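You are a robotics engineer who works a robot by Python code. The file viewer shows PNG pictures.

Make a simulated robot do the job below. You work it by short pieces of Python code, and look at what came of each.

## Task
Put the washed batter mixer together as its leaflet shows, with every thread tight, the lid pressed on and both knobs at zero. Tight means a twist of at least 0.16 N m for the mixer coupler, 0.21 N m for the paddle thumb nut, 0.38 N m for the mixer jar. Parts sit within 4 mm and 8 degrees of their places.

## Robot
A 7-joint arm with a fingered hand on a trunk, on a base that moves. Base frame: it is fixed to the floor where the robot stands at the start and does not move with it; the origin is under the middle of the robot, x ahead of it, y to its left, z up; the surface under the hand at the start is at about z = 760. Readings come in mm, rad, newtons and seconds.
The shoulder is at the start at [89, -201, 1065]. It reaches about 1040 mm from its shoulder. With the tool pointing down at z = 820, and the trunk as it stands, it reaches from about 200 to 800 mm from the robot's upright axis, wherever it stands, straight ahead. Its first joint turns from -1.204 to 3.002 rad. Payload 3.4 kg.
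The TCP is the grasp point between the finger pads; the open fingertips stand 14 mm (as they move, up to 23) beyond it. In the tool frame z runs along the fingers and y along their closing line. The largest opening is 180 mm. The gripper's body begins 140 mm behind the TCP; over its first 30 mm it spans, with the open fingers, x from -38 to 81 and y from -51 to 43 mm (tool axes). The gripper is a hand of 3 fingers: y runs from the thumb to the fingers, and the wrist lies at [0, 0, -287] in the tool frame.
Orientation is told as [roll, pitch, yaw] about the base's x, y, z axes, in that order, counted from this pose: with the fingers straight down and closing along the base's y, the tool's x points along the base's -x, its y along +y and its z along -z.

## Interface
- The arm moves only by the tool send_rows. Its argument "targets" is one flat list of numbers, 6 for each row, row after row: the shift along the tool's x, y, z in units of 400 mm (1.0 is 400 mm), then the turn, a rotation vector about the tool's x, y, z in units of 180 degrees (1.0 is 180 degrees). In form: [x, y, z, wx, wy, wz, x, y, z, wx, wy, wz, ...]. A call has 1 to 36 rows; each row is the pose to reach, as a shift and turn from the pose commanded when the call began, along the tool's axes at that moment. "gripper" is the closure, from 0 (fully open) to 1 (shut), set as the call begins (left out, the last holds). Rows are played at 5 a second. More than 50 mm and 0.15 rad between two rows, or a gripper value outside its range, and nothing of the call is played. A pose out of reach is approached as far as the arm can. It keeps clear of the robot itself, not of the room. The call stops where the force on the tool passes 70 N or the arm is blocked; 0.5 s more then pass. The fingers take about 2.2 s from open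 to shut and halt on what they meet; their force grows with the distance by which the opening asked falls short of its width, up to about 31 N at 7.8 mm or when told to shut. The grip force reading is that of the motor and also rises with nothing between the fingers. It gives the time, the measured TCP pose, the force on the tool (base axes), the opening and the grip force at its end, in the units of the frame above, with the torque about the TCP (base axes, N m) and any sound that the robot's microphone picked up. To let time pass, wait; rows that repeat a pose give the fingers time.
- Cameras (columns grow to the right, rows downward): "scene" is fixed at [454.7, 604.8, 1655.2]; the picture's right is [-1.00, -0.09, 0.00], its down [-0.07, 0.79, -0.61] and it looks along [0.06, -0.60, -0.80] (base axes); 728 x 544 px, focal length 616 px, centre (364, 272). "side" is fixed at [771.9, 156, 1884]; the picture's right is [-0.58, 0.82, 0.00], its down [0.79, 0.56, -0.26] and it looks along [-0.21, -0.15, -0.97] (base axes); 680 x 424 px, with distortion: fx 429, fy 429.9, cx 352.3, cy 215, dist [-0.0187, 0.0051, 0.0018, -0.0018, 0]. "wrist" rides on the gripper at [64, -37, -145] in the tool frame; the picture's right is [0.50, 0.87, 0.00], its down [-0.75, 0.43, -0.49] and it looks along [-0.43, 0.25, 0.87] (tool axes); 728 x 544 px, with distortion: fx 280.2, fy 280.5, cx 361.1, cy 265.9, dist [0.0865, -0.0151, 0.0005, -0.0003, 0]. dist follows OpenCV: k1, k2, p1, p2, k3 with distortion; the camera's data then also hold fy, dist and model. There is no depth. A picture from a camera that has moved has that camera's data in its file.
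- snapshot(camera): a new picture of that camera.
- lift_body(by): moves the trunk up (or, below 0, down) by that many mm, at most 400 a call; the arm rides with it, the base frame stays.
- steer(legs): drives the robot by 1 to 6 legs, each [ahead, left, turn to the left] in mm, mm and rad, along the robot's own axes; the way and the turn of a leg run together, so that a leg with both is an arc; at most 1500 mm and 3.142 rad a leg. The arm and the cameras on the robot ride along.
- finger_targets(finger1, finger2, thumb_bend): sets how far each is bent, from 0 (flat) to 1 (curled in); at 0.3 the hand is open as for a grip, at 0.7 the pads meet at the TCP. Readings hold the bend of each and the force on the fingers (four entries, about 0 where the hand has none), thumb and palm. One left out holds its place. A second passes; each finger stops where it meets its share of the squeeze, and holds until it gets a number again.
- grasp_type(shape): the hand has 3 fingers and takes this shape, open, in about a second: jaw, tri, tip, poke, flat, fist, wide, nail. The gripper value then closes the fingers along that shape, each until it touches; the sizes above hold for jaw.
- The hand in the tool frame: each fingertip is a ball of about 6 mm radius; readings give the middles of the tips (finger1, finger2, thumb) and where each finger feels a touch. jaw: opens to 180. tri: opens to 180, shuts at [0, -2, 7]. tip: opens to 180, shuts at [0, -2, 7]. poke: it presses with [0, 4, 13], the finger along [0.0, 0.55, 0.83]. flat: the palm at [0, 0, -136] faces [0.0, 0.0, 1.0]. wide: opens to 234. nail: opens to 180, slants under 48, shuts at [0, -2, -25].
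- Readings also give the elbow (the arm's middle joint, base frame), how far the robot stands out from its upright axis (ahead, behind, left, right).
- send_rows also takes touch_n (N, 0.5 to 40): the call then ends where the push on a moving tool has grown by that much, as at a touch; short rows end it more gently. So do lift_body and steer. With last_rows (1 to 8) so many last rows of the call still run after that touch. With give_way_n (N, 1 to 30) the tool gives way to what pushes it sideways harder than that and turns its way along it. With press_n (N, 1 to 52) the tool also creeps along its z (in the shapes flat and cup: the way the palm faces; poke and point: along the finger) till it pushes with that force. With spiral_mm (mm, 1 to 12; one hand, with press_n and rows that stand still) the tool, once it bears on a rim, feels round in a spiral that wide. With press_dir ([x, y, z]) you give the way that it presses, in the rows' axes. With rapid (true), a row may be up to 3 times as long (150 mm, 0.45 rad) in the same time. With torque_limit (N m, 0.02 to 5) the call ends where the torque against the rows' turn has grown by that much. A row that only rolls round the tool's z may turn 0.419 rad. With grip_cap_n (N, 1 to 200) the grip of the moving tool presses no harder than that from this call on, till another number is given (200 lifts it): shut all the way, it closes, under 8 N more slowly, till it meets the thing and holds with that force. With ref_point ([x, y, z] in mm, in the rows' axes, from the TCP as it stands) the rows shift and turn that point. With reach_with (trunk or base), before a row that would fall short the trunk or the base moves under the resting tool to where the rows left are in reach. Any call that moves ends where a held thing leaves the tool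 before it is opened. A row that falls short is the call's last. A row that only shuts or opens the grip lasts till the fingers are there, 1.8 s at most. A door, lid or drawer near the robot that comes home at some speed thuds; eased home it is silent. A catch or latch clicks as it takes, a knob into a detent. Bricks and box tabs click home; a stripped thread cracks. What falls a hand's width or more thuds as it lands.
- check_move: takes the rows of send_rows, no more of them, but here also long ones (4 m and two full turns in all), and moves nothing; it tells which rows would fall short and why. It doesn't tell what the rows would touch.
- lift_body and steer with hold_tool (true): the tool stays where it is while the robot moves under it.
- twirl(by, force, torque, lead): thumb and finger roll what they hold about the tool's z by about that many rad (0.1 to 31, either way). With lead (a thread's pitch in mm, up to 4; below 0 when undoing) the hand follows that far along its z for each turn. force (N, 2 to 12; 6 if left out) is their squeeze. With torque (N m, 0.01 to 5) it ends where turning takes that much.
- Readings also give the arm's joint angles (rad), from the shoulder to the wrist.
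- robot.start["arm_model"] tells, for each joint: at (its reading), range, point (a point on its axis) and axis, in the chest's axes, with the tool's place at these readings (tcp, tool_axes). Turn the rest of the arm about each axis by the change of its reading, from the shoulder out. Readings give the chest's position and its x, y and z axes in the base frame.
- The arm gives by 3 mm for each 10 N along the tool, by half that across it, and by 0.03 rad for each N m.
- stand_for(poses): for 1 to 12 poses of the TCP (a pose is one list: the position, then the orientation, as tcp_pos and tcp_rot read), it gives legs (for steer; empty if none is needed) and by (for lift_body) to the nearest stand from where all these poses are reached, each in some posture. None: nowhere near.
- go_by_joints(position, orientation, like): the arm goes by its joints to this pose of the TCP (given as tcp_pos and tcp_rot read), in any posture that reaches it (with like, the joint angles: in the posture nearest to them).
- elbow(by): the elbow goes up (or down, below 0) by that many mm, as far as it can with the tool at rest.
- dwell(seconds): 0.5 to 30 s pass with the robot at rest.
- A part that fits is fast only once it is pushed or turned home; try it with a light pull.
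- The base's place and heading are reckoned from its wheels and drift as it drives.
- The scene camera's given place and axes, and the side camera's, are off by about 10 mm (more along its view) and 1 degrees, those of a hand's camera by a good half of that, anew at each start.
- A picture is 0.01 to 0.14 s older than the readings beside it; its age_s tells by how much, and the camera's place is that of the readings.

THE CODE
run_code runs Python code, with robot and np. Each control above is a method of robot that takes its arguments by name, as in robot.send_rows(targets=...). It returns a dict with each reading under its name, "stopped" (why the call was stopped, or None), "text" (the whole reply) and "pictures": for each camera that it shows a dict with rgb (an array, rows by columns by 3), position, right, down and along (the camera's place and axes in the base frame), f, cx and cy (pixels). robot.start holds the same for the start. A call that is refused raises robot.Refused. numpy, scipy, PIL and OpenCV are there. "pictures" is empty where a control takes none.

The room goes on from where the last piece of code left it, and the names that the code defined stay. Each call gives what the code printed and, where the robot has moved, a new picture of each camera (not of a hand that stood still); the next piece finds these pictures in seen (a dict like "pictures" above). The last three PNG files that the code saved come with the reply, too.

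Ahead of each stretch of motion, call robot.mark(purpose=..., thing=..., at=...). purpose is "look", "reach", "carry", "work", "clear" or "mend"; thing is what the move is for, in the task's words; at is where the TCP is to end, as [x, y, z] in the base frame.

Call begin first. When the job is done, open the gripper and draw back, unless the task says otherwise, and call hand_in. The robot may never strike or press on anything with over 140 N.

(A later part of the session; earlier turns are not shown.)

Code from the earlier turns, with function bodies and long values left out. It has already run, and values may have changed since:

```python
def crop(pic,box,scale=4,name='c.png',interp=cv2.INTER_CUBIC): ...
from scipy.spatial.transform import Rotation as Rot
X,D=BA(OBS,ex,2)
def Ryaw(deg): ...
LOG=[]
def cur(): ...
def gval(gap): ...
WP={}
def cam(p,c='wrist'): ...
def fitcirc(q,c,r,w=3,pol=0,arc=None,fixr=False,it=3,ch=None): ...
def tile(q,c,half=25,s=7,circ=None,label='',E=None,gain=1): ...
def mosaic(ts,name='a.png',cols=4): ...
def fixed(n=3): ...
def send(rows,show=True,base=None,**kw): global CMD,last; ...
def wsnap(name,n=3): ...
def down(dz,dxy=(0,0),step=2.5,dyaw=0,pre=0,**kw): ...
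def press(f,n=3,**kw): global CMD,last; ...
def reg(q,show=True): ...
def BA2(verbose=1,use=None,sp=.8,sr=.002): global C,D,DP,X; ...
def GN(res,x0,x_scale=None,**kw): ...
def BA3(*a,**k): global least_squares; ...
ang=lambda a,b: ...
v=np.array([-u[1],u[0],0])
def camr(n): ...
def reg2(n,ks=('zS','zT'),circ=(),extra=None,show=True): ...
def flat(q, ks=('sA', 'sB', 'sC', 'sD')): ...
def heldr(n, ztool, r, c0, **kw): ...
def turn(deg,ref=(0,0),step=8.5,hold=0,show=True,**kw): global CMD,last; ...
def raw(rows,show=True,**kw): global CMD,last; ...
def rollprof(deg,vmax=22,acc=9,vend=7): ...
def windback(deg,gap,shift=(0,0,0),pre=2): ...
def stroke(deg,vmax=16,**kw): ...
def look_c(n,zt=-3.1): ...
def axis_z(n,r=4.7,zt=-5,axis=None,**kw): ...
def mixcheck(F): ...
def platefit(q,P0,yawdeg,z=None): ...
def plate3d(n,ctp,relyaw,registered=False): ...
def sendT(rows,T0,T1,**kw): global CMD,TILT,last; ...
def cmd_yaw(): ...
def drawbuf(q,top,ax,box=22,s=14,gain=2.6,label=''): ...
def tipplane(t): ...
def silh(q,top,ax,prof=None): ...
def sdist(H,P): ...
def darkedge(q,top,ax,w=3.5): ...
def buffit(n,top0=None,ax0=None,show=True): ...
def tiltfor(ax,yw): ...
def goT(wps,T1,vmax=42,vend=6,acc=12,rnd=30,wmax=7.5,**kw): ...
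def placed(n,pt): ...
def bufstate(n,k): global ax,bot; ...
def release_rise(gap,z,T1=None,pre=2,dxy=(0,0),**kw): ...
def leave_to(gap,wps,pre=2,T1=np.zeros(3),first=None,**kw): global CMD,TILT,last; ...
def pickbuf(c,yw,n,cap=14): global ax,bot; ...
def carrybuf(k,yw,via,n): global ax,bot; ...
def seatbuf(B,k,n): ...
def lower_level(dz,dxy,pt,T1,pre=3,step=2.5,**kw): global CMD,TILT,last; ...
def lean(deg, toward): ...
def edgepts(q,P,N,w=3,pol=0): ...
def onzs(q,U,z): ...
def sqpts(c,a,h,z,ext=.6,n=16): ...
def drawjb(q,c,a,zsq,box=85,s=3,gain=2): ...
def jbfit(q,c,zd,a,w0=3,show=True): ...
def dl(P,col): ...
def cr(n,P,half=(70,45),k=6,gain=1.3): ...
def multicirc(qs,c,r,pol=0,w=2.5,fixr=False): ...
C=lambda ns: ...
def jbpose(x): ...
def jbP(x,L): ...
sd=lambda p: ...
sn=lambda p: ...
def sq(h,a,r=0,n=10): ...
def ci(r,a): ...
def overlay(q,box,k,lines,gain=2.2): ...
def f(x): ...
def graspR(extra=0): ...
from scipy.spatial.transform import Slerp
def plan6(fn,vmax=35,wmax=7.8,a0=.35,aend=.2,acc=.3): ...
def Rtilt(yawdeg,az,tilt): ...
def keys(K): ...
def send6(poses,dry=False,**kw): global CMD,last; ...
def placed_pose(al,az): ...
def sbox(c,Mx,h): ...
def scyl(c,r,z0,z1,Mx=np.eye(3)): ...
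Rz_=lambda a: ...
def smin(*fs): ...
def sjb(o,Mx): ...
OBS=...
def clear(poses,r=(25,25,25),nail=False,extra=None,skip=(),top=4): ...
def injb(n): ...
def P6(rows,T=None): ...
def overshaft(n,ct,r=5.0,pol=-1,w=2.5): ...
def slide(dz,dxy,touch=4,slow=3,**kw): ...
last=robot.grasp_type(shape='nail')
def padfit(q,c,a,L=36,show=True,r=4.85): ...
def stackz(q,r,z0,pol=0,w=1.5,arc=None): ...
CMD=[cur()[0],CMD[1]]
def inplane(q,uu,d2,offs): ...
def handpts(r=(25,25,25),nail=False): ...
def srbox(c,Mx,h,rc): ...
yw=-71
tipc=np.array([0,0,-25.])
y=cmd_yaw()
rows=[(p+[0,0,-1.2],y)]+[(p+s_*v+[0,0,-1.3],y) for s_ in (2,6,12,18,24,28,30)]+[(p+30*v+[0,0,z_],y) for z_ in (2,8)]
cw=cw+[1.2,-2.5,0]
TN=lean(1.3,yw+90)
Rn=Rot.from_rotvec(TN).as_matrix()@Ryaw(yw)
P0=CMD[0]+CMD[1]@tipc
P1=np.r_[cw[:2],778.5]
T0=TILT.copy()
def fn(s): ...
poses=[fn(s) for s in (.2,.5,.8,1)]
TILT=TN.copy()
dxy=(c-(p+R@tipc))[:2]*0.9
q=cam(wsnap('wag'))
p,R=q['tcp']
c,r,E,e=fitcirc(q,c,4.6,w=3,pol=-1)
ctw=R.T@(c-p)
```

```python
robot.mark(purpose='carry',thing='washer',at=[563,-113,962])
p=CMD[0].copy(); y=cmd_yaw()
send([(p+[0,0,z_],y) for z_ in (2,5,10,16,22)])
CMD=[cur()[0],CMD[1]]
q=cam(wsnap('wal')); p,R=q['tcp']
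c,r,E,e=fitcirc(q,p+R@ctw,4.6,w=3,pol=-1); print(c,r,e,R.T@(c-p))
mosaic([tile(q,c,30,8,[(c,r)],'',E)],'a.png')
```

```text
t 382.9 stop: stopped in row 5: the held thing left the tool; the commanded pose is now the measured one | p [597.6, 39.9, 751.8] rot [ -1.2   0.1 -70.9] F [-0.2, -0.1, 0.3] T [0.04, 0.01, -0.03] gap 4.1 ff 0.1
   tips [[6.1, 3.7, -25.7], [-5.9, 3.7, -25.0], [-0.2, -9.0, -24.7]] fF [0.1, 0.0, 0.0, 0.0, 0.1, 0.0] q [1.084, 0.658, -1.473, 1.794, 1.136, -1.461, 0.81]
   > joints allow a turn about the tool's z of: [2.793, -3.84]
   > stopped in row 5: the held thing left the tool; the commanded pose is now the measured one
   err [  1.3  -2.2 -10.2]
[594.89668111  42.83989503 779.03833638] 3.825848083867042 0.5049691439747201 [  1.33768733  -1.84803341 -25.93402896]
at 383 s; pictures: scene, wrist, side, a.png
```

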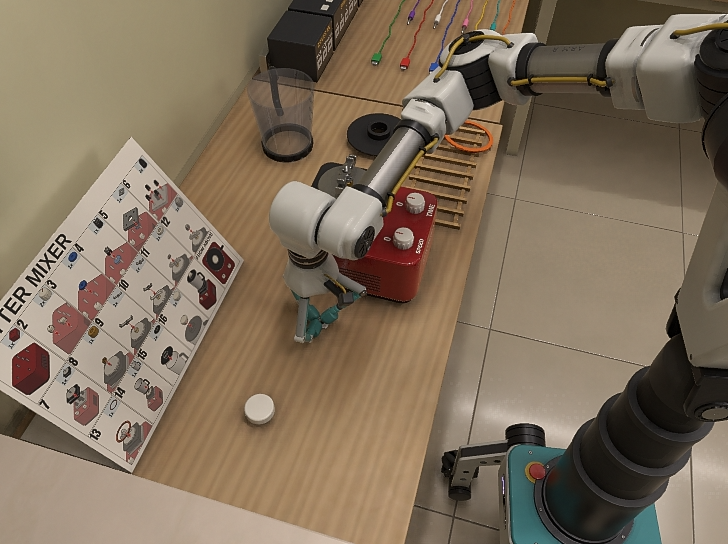

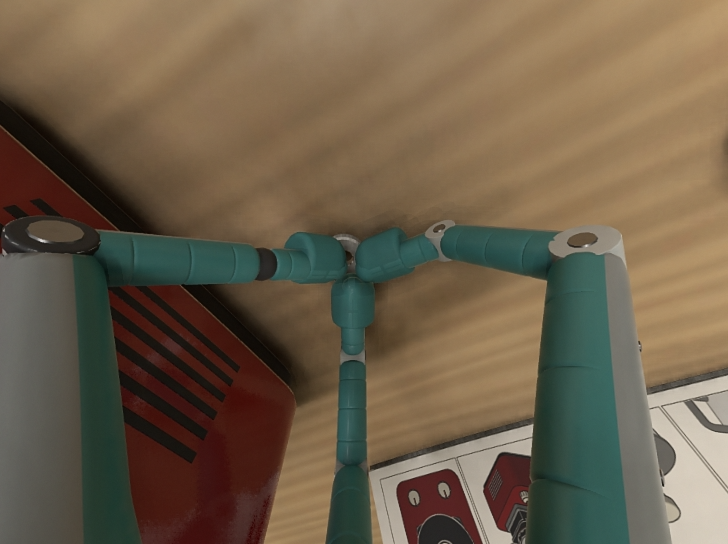

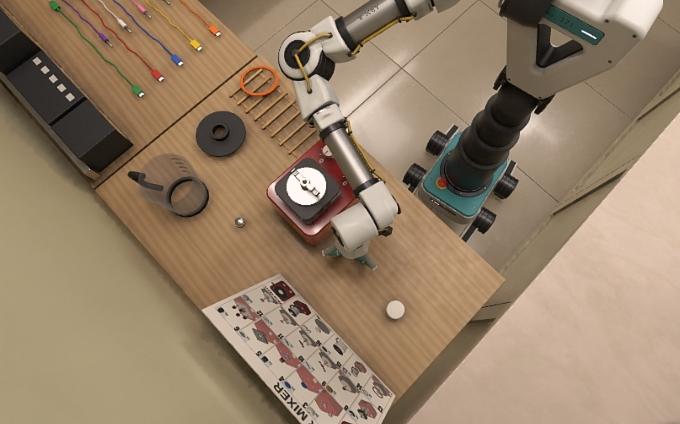

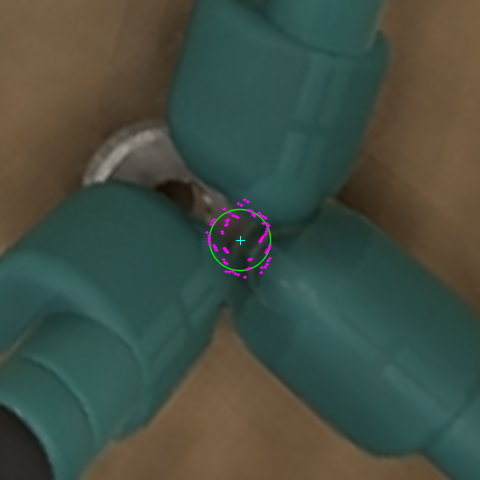

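```python
q=cam(WP['wa3']); crop(q,(220,190,500,400),5,'a.png')
print('tips',WP['wa3']['tips'])
print('thumb joint',inplane(q,(235,255),np.array([0,-1.]),0),inplane(q,(235,255),np.array([0,-1.]),4),'f1 joint',inplane(q,(473,214),np.array([.866,.5]),8),'f2 joint',)
qs=cam(WP['m6']); crop(qs,(290,150,540,390),5,'b.png')
F=fixed(6); crop(F['scene'],(280,270,380,360),11,'c.png')
T=[]
for l in LOG:
    if l.get('shape')=='nail' and l.get('touch'):
        for i,(t,c_) in enumerate(zip(l['fingertips'],l['touch'])):
            if c_ is not None:
                d=np.array([(.866,.5),(-.866,.5),(0,-1)][i]); dv=np.array(c_)-t
                T.append((i,l['t'],round(-dv[:2]@d,1),round(dv[:2]@[-d[1],d[0]],1),round(dv[2],1),l['finger forces'][[0,1,4][i]]))
for i in range(3): print(i,[t[2:] for t in T if t[0]==i and t[4]>3])
```

```text
tips [[ 20.1  12.4 -24.2]
 [-20.   10.4 -24.1]
 [  0.5 -22.9 -25.2]]
thumb joint [ 48.7 -50.1] [ 47.7 -55.9] f1 joint [ 59.3 -39. ] f2 joint
0 [(4.4, -0.9, 3.1, 3.5), (4.0, 0.9, 6.1, 0.9), (2.9, 3.0, 6.3, 0.8), (0.4, 3.0, 6.6, 1.4)]
1 [(3.8, -0.9, 6.4, 1.1), (4.3, -4.6, 6.3, 1.3)]
2 [(0.6, 2.0, 6.9, 2.1), (2.4, 0.0, 7.1, 5.6), (-0.2, -0.6, 6.9, 7.1), (1.5, -0.3, 4.2, 10.5), (-1.0, -0.4, 8.8, 1.4), (0.9, 0.7, 7.6, 5.3), (3.2, 0.0, 4.4, 9.4), (1.5, -3.2, 8.0, 1.0), (0.0, -2.0, 6.3, 5.6), (1.4, -2.2, 4.7, 7.9), (0.9, 1.0, 6.7, 1.2), (-0.1, 2.0, 7.1, 2.8), (2.8, 0.6, 3.5, 6.1)]
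at 383 s; pictures: a.png, b.png, c.png
```

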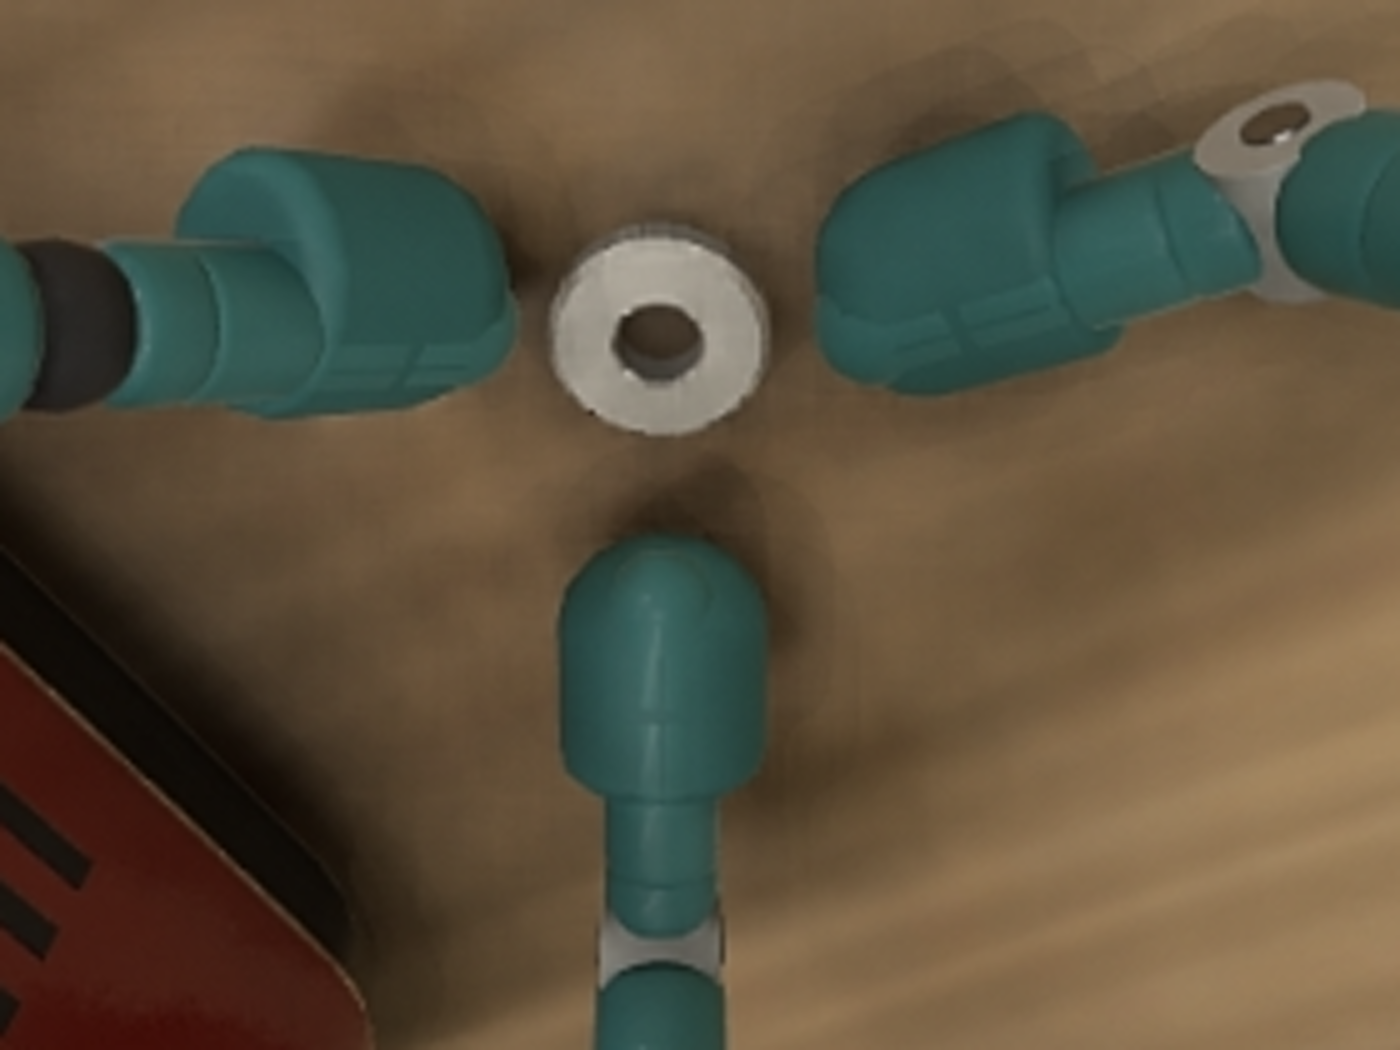

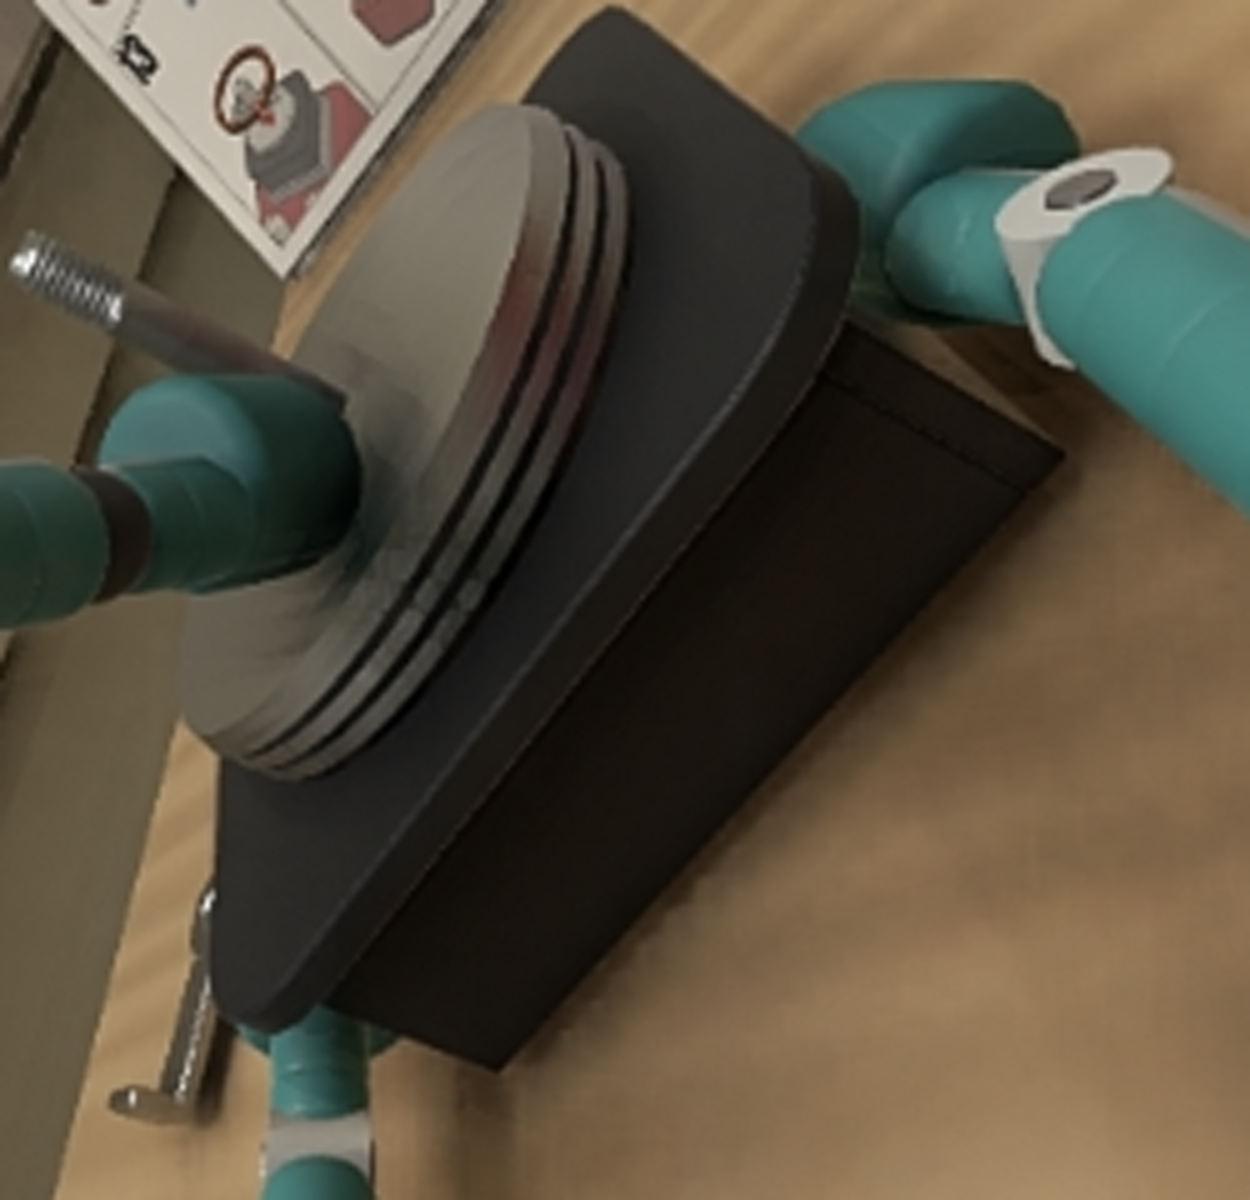

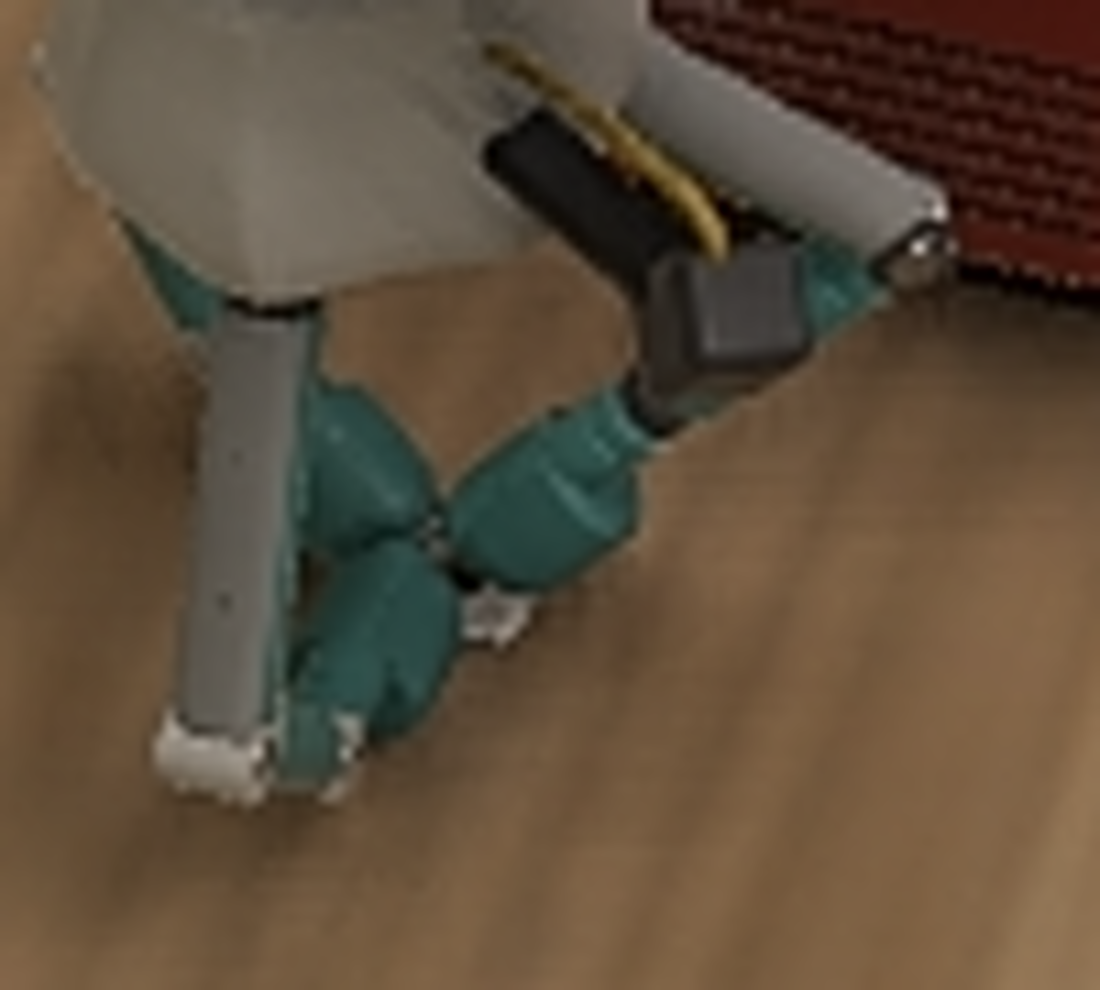

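```python
robot.mark(purpose='mend',thing='washer',at=[586,39,741])
X['wash']=np.array([595.3,43.0,763.8]); cw=X['wash']
TN=lean(2.3,yw+90); Rn=Rot.from_rotvec(TN).as_matrix()@Ryaw(yw); wpt=np.array([0,10.5,-25.])
p0_=CMD[0].copy(); R0_=CMD[1].copy(); p1=np.r_[cw[:2],776.5]-Rn@wpt; sl=Slerp([0,1],Rot.from_matrix([R0_,Rn]))
poses=[(p0_+(p1-p0_)*s+[0,0,1.5*np.sin(np.pi*s)],sl(s).as_matrix()) for s in (.2,.5,.8,1)]
clear(poses+[(p1-[0,0,11],Rn)],(26,26,26),nail=True,skip=('table','wash'),top=2)
send6(poses,gripper=float(gval(39)),grip_cap_n=200); TILT=TN.copy()
q=cam(wsnap('wa4'))
c,r,E,e=fitcirc(q,cw,4.6,w=3,pol=-1); p,R=q['tcp']; print(c,r,e,len(E),R.T@(c-p))
mosaic([tile(q,cw,30,8,[(c,r)],'',E)],'a.png')
```

```text
clearance [('mixer', (18.0, 3, 54)), ('jb', (54.3, 3, 62))]
t 384.1 stop: None | p [582.3, 40.1, 752.8] rot [ -2.1   0.  -70.8] F [0.6, -0.2, 0.0] T [0.01, -0.03, -0.03] gap 38.3 ff 0.1
   tips [[21.8, 13.6, -25.6], [-21.3, 13.5, -23.5], [0.1, -25.5, -24.5]] fF [0.0, 0.1, 0.0, 0.1, 0.0, 0.1] q [1.075, 0.67, -1.477, 1.827, 1.138, -1.477, 0.829]
   > joints allow a turn about the tool's z of: [2.618, -3.84]
   err [-2.1  0.8  0.9]
[595.68214641  42.22570588 763.8       ] 6.6746325377533235 0.4513958923444692 57 [ -3.33794522  13.20507317 -12.6541554 ]
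at 384 s; pictures: scene, wrist, side, a.png
```

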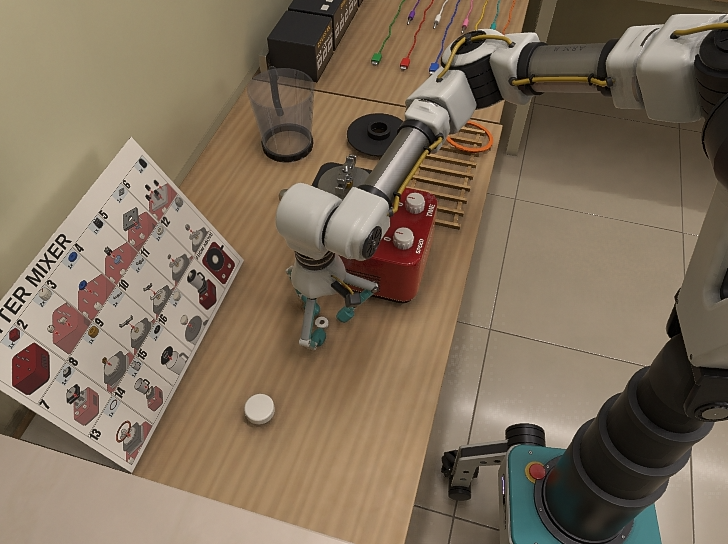

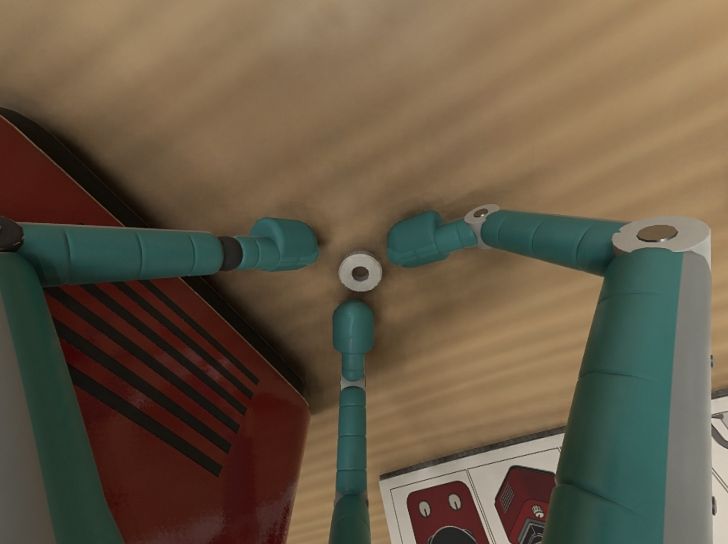

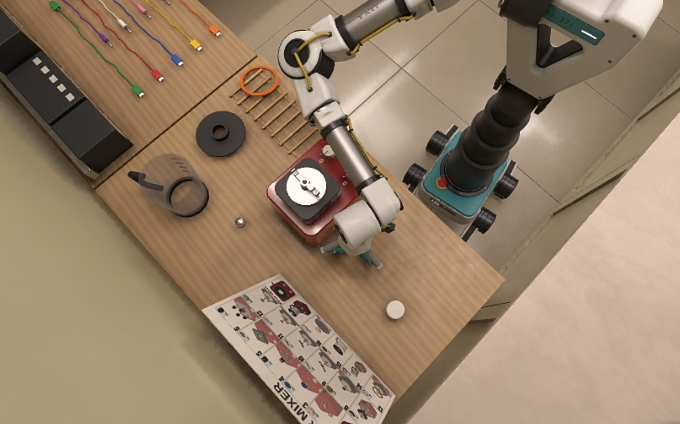

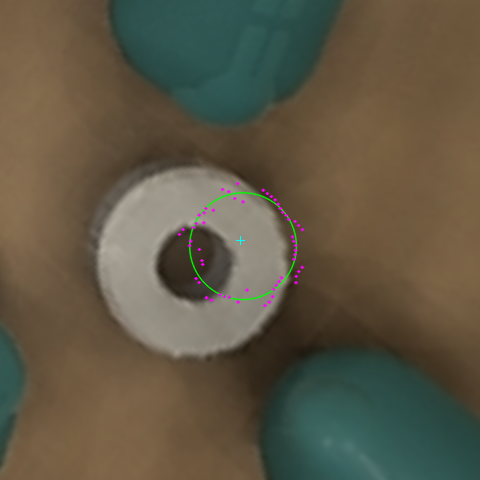

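```python
c,r,E,e=fitcirc(q,np.array([589.6,40.2,763.8]),4.6,w=2.5,pol=-1); print(c,r,e,R.T@(c-p))
dxy=(c-(p+R@wpt))[:2]; print(dxy)
r=down(p[2]-742+2.5,dxy=dxy,step=2.2,pre=2,touch_n=2.0)
q=cam(wsnap('wa5')); p,R=q['tcp']
c,r,E,e=fitcirc(q,c,4.6,w=2.5,pol=-1); print(c,r,e,R.T@(c-p))
mosaic([tile(q,c,30,8,[(c,r)],'',E)],'a.png')
```

```text
[589.62200627  40.00132699 763.8       ] 4.736470160002474 0.09340337164690249 [ -3.43955784   6.75466244 -12.4195575 ]
[-2.83278002 -4.62725559]
t 386.2 stop: stopped in row 6: the force on the tool changed by as much as was asked; the commanded pose now lies on the row's line, as far along as the tool got | p [580.7, 36.9, 741.6] rot [ -2.1   0.  -70.8] F [0.3, -0.6, 1.4] T [-0.04, -0.02, -0.02] gap 39.1 ff 0.0
   tips [[21.8, 13.6, -25.6], [-21.3, 13.5, -23.5], [0.1, -25.5, -24.5]] fF [1.0, 0.8, 0.0, 0.0, 0.0, 0.0] q [1.059, 0.675, -1.48, 1.82, 1.122, -1.461, 0.822]
   > touch: [[17.1, 15.0, -18.0], [-16.7, 14.9, -18.2], -]
   > joints allow a turn about the tool's z of: [2.793, -3.84]
   > stopped in row 6: the force on the tool changed by as much as was asked; the commanded pose now lies on the row's line, as far along as the tool got
   err [-0.9  2.3  1.8]
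[590.8195119   40.52370228 763.8       ] 4.766147993786417 0.10070954728768644 [ -0.40044824  10.4717559  -23.20052428]
at 386 s; pictures: scene, wrist, side, a.png
```

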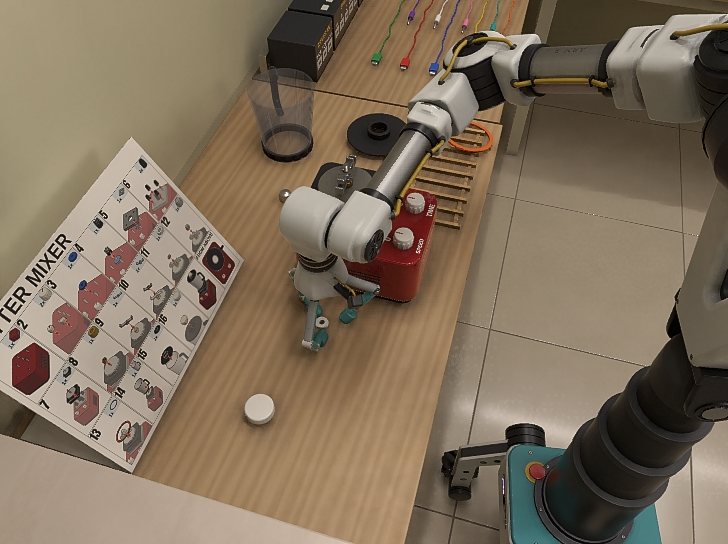

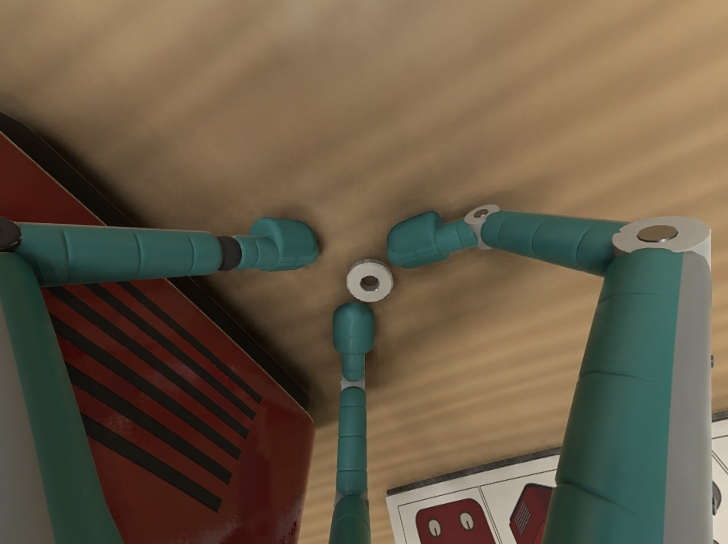

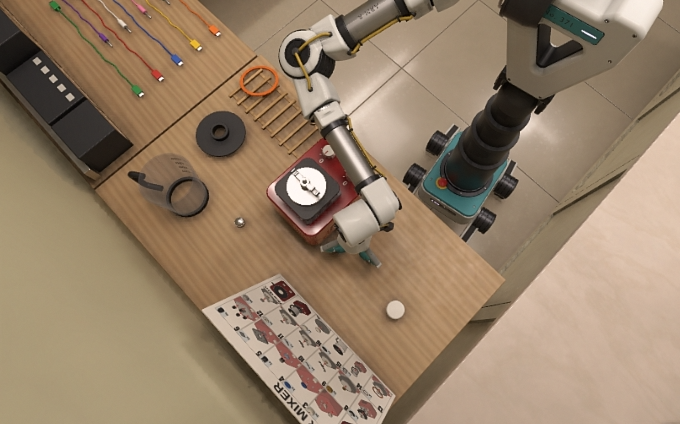

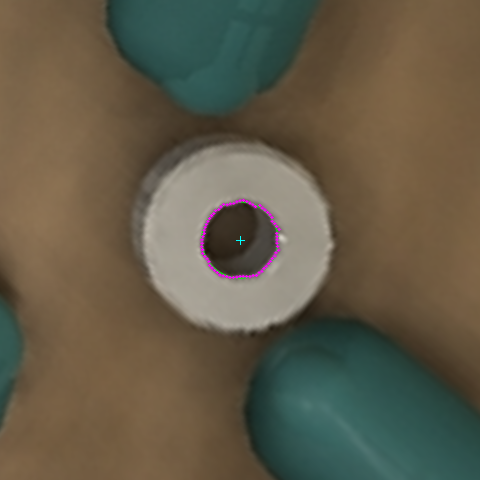

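```python
press(3,n=8,gripper=float(gval(23.5)),grip_cap_n=4)
q=cam(wsnap('wa6')); p,R=q['tcp']
c,r,E,e=fitcirc(q,c,4.6,w=2.5,pol=-1); ctw=R.T@(c-p); print(c,r,e,ctw)
mosaic([tile(q,c,30,8,[(c,r)],'',E)],'a.png')
```

```text
t 387.6 stop: stopped in row 2: the held thing left the tool; the commanded pose is now the measured one | p [581.0, 36.1, 741.4] rot [ -2.1   0.  -70.8] F [-0.8, 0.9, -0.4] T [-0.01, -0.02, 0.0] gap 26.3 ff 3.6
   tips [[16.0, 9.2, -26.4], [-17.4, 8.6, -26.3], [0.4, -17.2, -25.6]] fF [2.3, 2.2, 0.0, 0.1, 0.0, 0.0] q [1.058, 0.675, -1.482, 1.819, 1.122, -1.459, 0.822]
   > mean force: [-0.67, 0.43, 0.04]
   > touch: [[12.4, 8.9, -23.3], [-11.6, 8.8, -23.7], -]
   > joints allow a turn about the tool's z of: [2.793, -3.84]
   > stopped in row 2: the held thing left the tool; the commanded pose is now the measured one
[588.77122234  40.20832689 763.8       ] 4.814372820988343 0.09553491788045099 [ -0.52219598   9.01816423 -23.63909667]
at 388 s; pictures: scene, wrist, side, a.png
```

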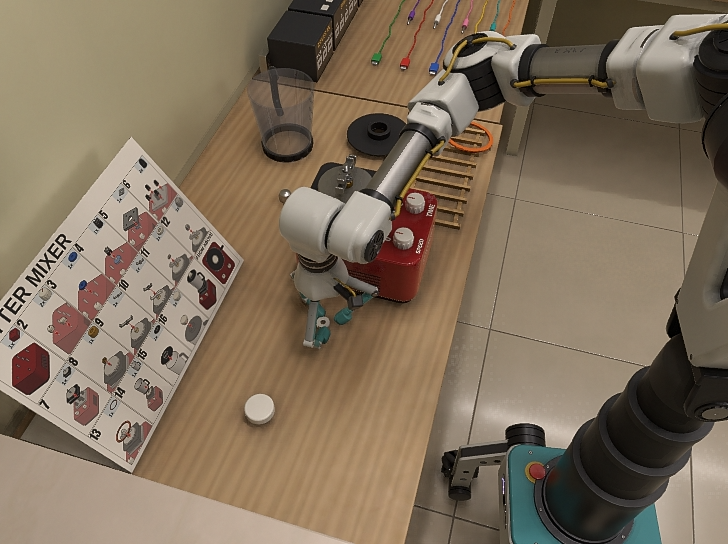

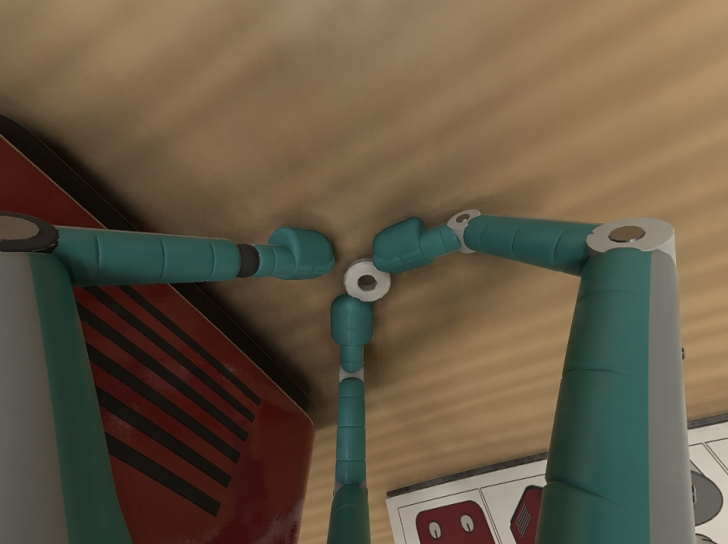

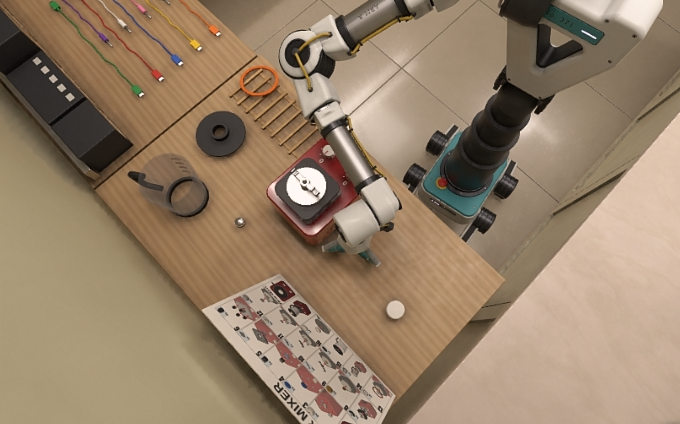

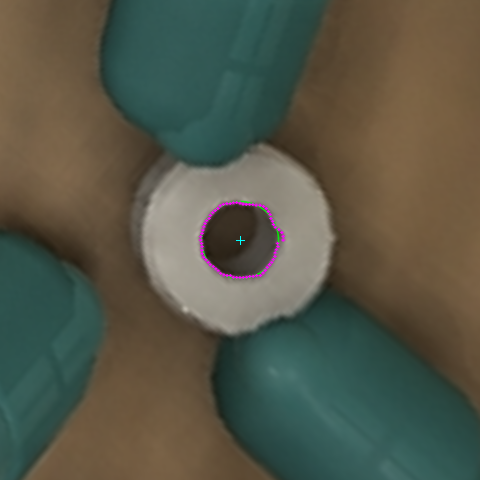

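```python
press(7,n=6)
q=cam(wsnap('wa7')); p,R=q['tcp']
c,r,E,e=fitcirc(q,c,4.6,w=2.5,pol=-1); ctw=R.T@(c-p); print(c,r,e,ctw)
mosaic([tile(q,c,30,8,[(c,r)],'',E)],'a.png')
```

```text
t 388.9 stop: None | p [580.9, 37.2, 739.8] rot [ -2.   -0.1 -70.7] F [-0.8, 1.2, 6.9] T [-0.01, 0.02, 0.02] gap 27.1 ff 4.0
   tips [[16.1, 7.7, -27.3], [-16.1, 7.8, -26.4], [0.4, -17.5, -27.2]] fF [4.2, 4.5, 0.0, 0.0, 2.8, 0.0] q [1.054, 0.674, -1.48, 1.815, 1.119, -1.456, 0.819]
   > mean force: [-0.45, -0.14, 5.67]
   > touch: [[12.5, 9.2, -23.2], [-13.0, 8.3, -23.4], [-0.3, -15.8, -20.5]]
   > joints allow a turn about the tool's z of: [2.793, -3.84]
[588.21708052  40.97778958 763.8       ] 4.766132458230314 0.10108887744006934 [ -0.41845043   8.40151778 -24.80028858]
at 389 s; pictures: scene, wrist, side, a.png
```

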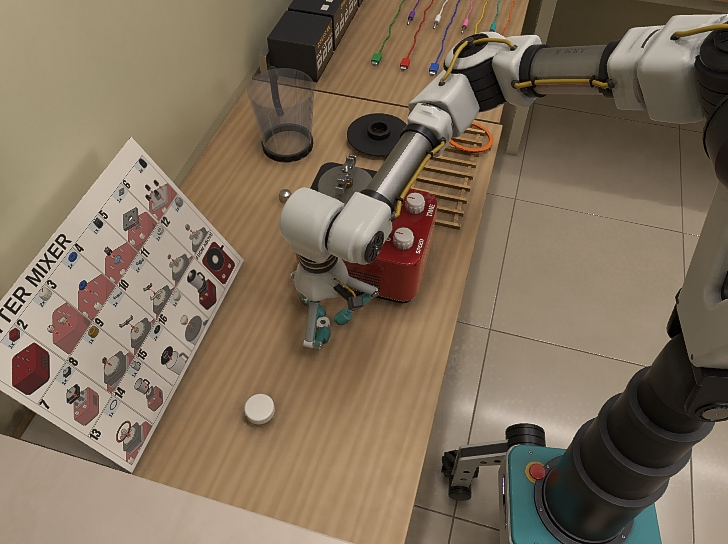

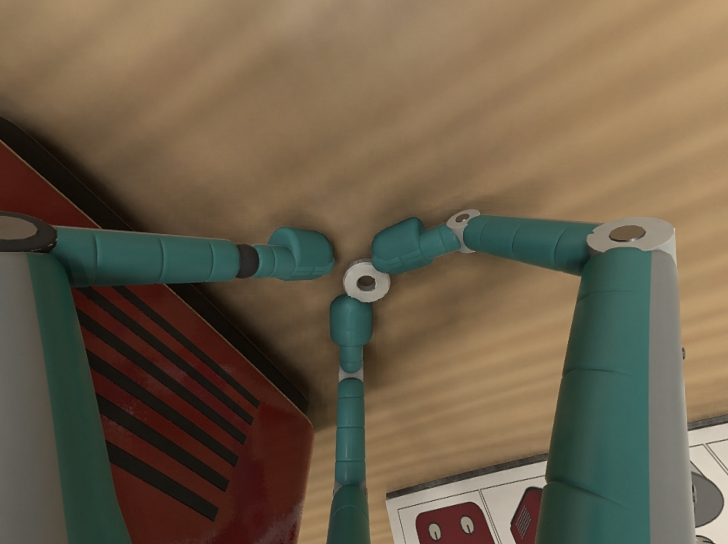

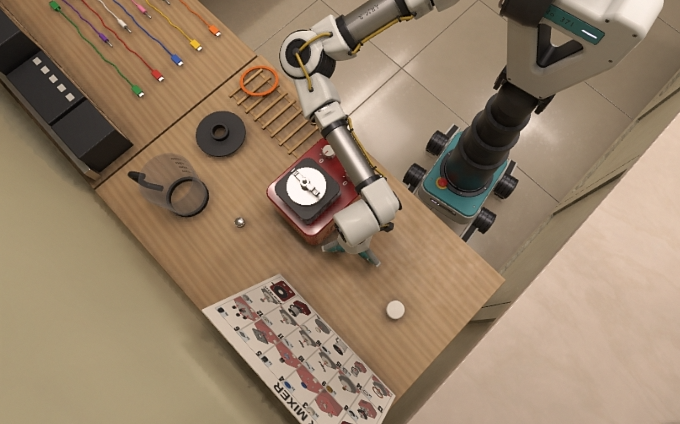

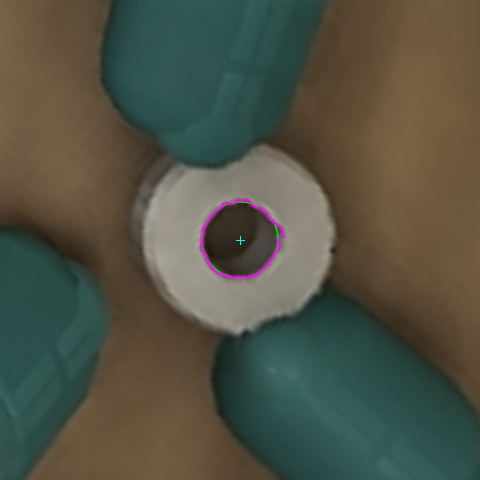

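```python
import inspect
print(CMD,cur(),TILT)
```

```text
[array([580.9,  37.2, 739.8]), array([[-0.33046494,  0.94325174, -0.03269663],
       [ 0.94381774,  0.33022969, -0.01250716],
       [-0.001     , -0.03499284, -0.99938706]])] (array([580.9,  37.2, 739.8]), array([[-0.33046494,  0.94325174, -0.03269663],
       [ 0.94381774,  0.33022969, -0.01250716],
       [-0.001     , -0.03499284, -0.99938706]])) [-0.01306914  0.03795555  0.        ]
at 389 s; pictures: none, as the robot has not moved
```

```python
print(last['text'][:1800])
p=wsnap('w_pre_lift')
from PIL import Image
Image.fromarray(np.clip(p['rgb'],0,255).astype(np.uint8)).resize((1456,1088),Image.LANCZOS).save('w.png')
```

```text
t: 388.9
tcp_pos: [580.9, 37.2, 739.8]
tcp_rot: [-0.035, -0.001, -1.234]
force: [-0.8, 1.2, 6.9]
mean force: [-0.45, -0.14, 5.67]
wrist_torque: [-0.01, 0.02, 0.02]
finger_gap: 27.1
finger_force: 4.0
shape: nail
bend: [0.71, 0.71, 0.48]
finger forces: [4.2, 4.5, 0.0, 0.0, 2.8, 0.0]
fingertips: [[16.1, 7.7, -27.3], [-16.1, 7.8, -26.4], [0.4, -17.5, -27.2]]
touch: [[12.5, 9.2, -23.2], [-13.0, 8.3, -23.4], [-0.3, -15.8, -20.5]]
joint angles: [1.054, 0.674, -1.48, 1.815, 1.119, -1.456, 0.819]
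elbow: [358.0, -237.6, 1095.8]
joints allow a turn about the tool's z of: [2.793, -3.84]
trunk travel left (down, up): [-365.0, 178.0]
robot x, y, heading: [54.7, 180.9, 0.003]
stands out: [601.0, 278.0, 270.0, 492.0]
chest position: [67.0, 173.1, 1259.1]
chest axes: [[0.9995, 0.0026, -0.0307], [-0.0025, 1.0, 0.0035], [0.0307, -0.0035, 0.9995]]
at 389 s; pictures: w.png
```

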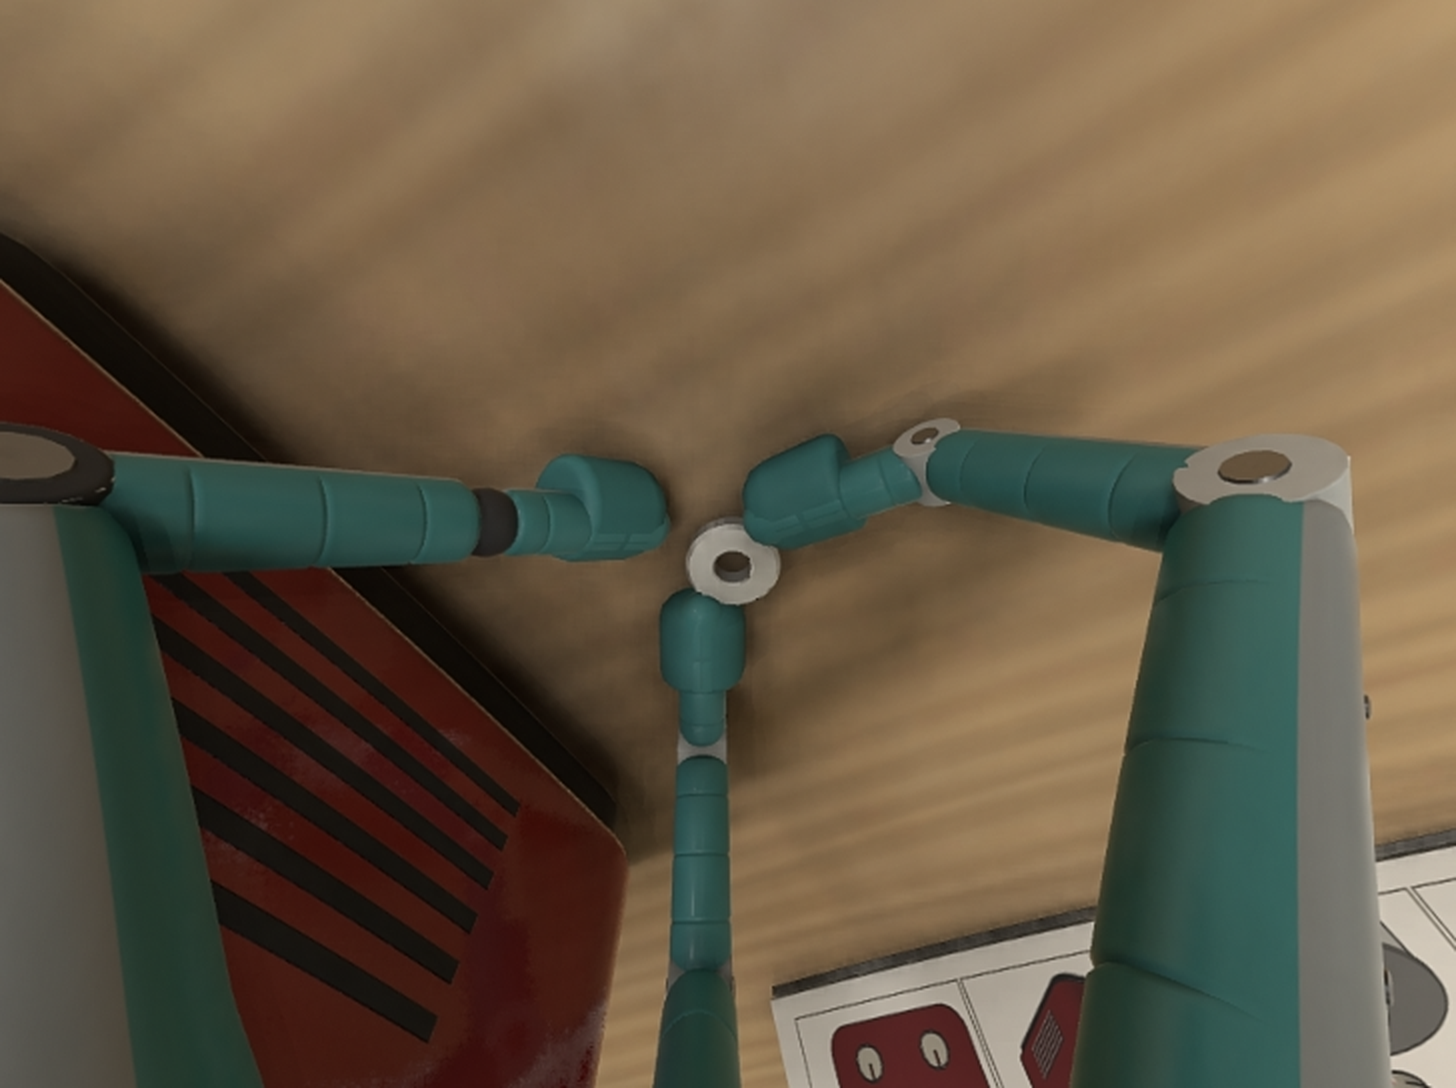

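```python
robot.mark(purpose="carry",thing="washer",at=[580.9,37.2,762])
p0=CMD[0].copy(); y=cmd_yaw()
r=send([(p0+[0,0,z],y) for z in (2,5,10,16,22)])
CMD=[cur()[0],CMD[1]]
p=wsnap('w_lift2')
Image.fromarray(np.clip(p['rgb'],0,255).astype(np.uint8)).crop((230,170,500,400)).resize((1080,920),Image.LANCZOS).save('w.png')
```

```text
t 390.2 stop: stopped in row 5: the held thing left the tool; the commanded pose is now the measured one | p [580.2, 37.1, 743.5] rot [ -2.5   0.2 -70.7] F [0.2, -0.2, 0.6] T [0.02, 0.0, 0.0] gap 26.5 ff 4.2
   tips [[16.1, 7.8, -26.2], [-17.5, 8.6, -26.3], [-0.1, -16.7, -26.2]] fF [2.2, 2.2, 0.0, 0.0, 0.0, 0.0] q [1.058, 0.674, -1.473, 1.813, 1.133, -1.468, 0.813]
   > touch: [[12.0, 9.2, -23.9], [-12.3, 7.8, -23.7], -]
   > joints allow a turn about the tool's z of: [2.618, -3.84]
   > stopped in row 5: the held thing left the tool; the commanded pose is now the measured one
   err [ -0.7  -0.1 -18.3]
at 390 s; pictures: scene, wrist, side, w.png
```

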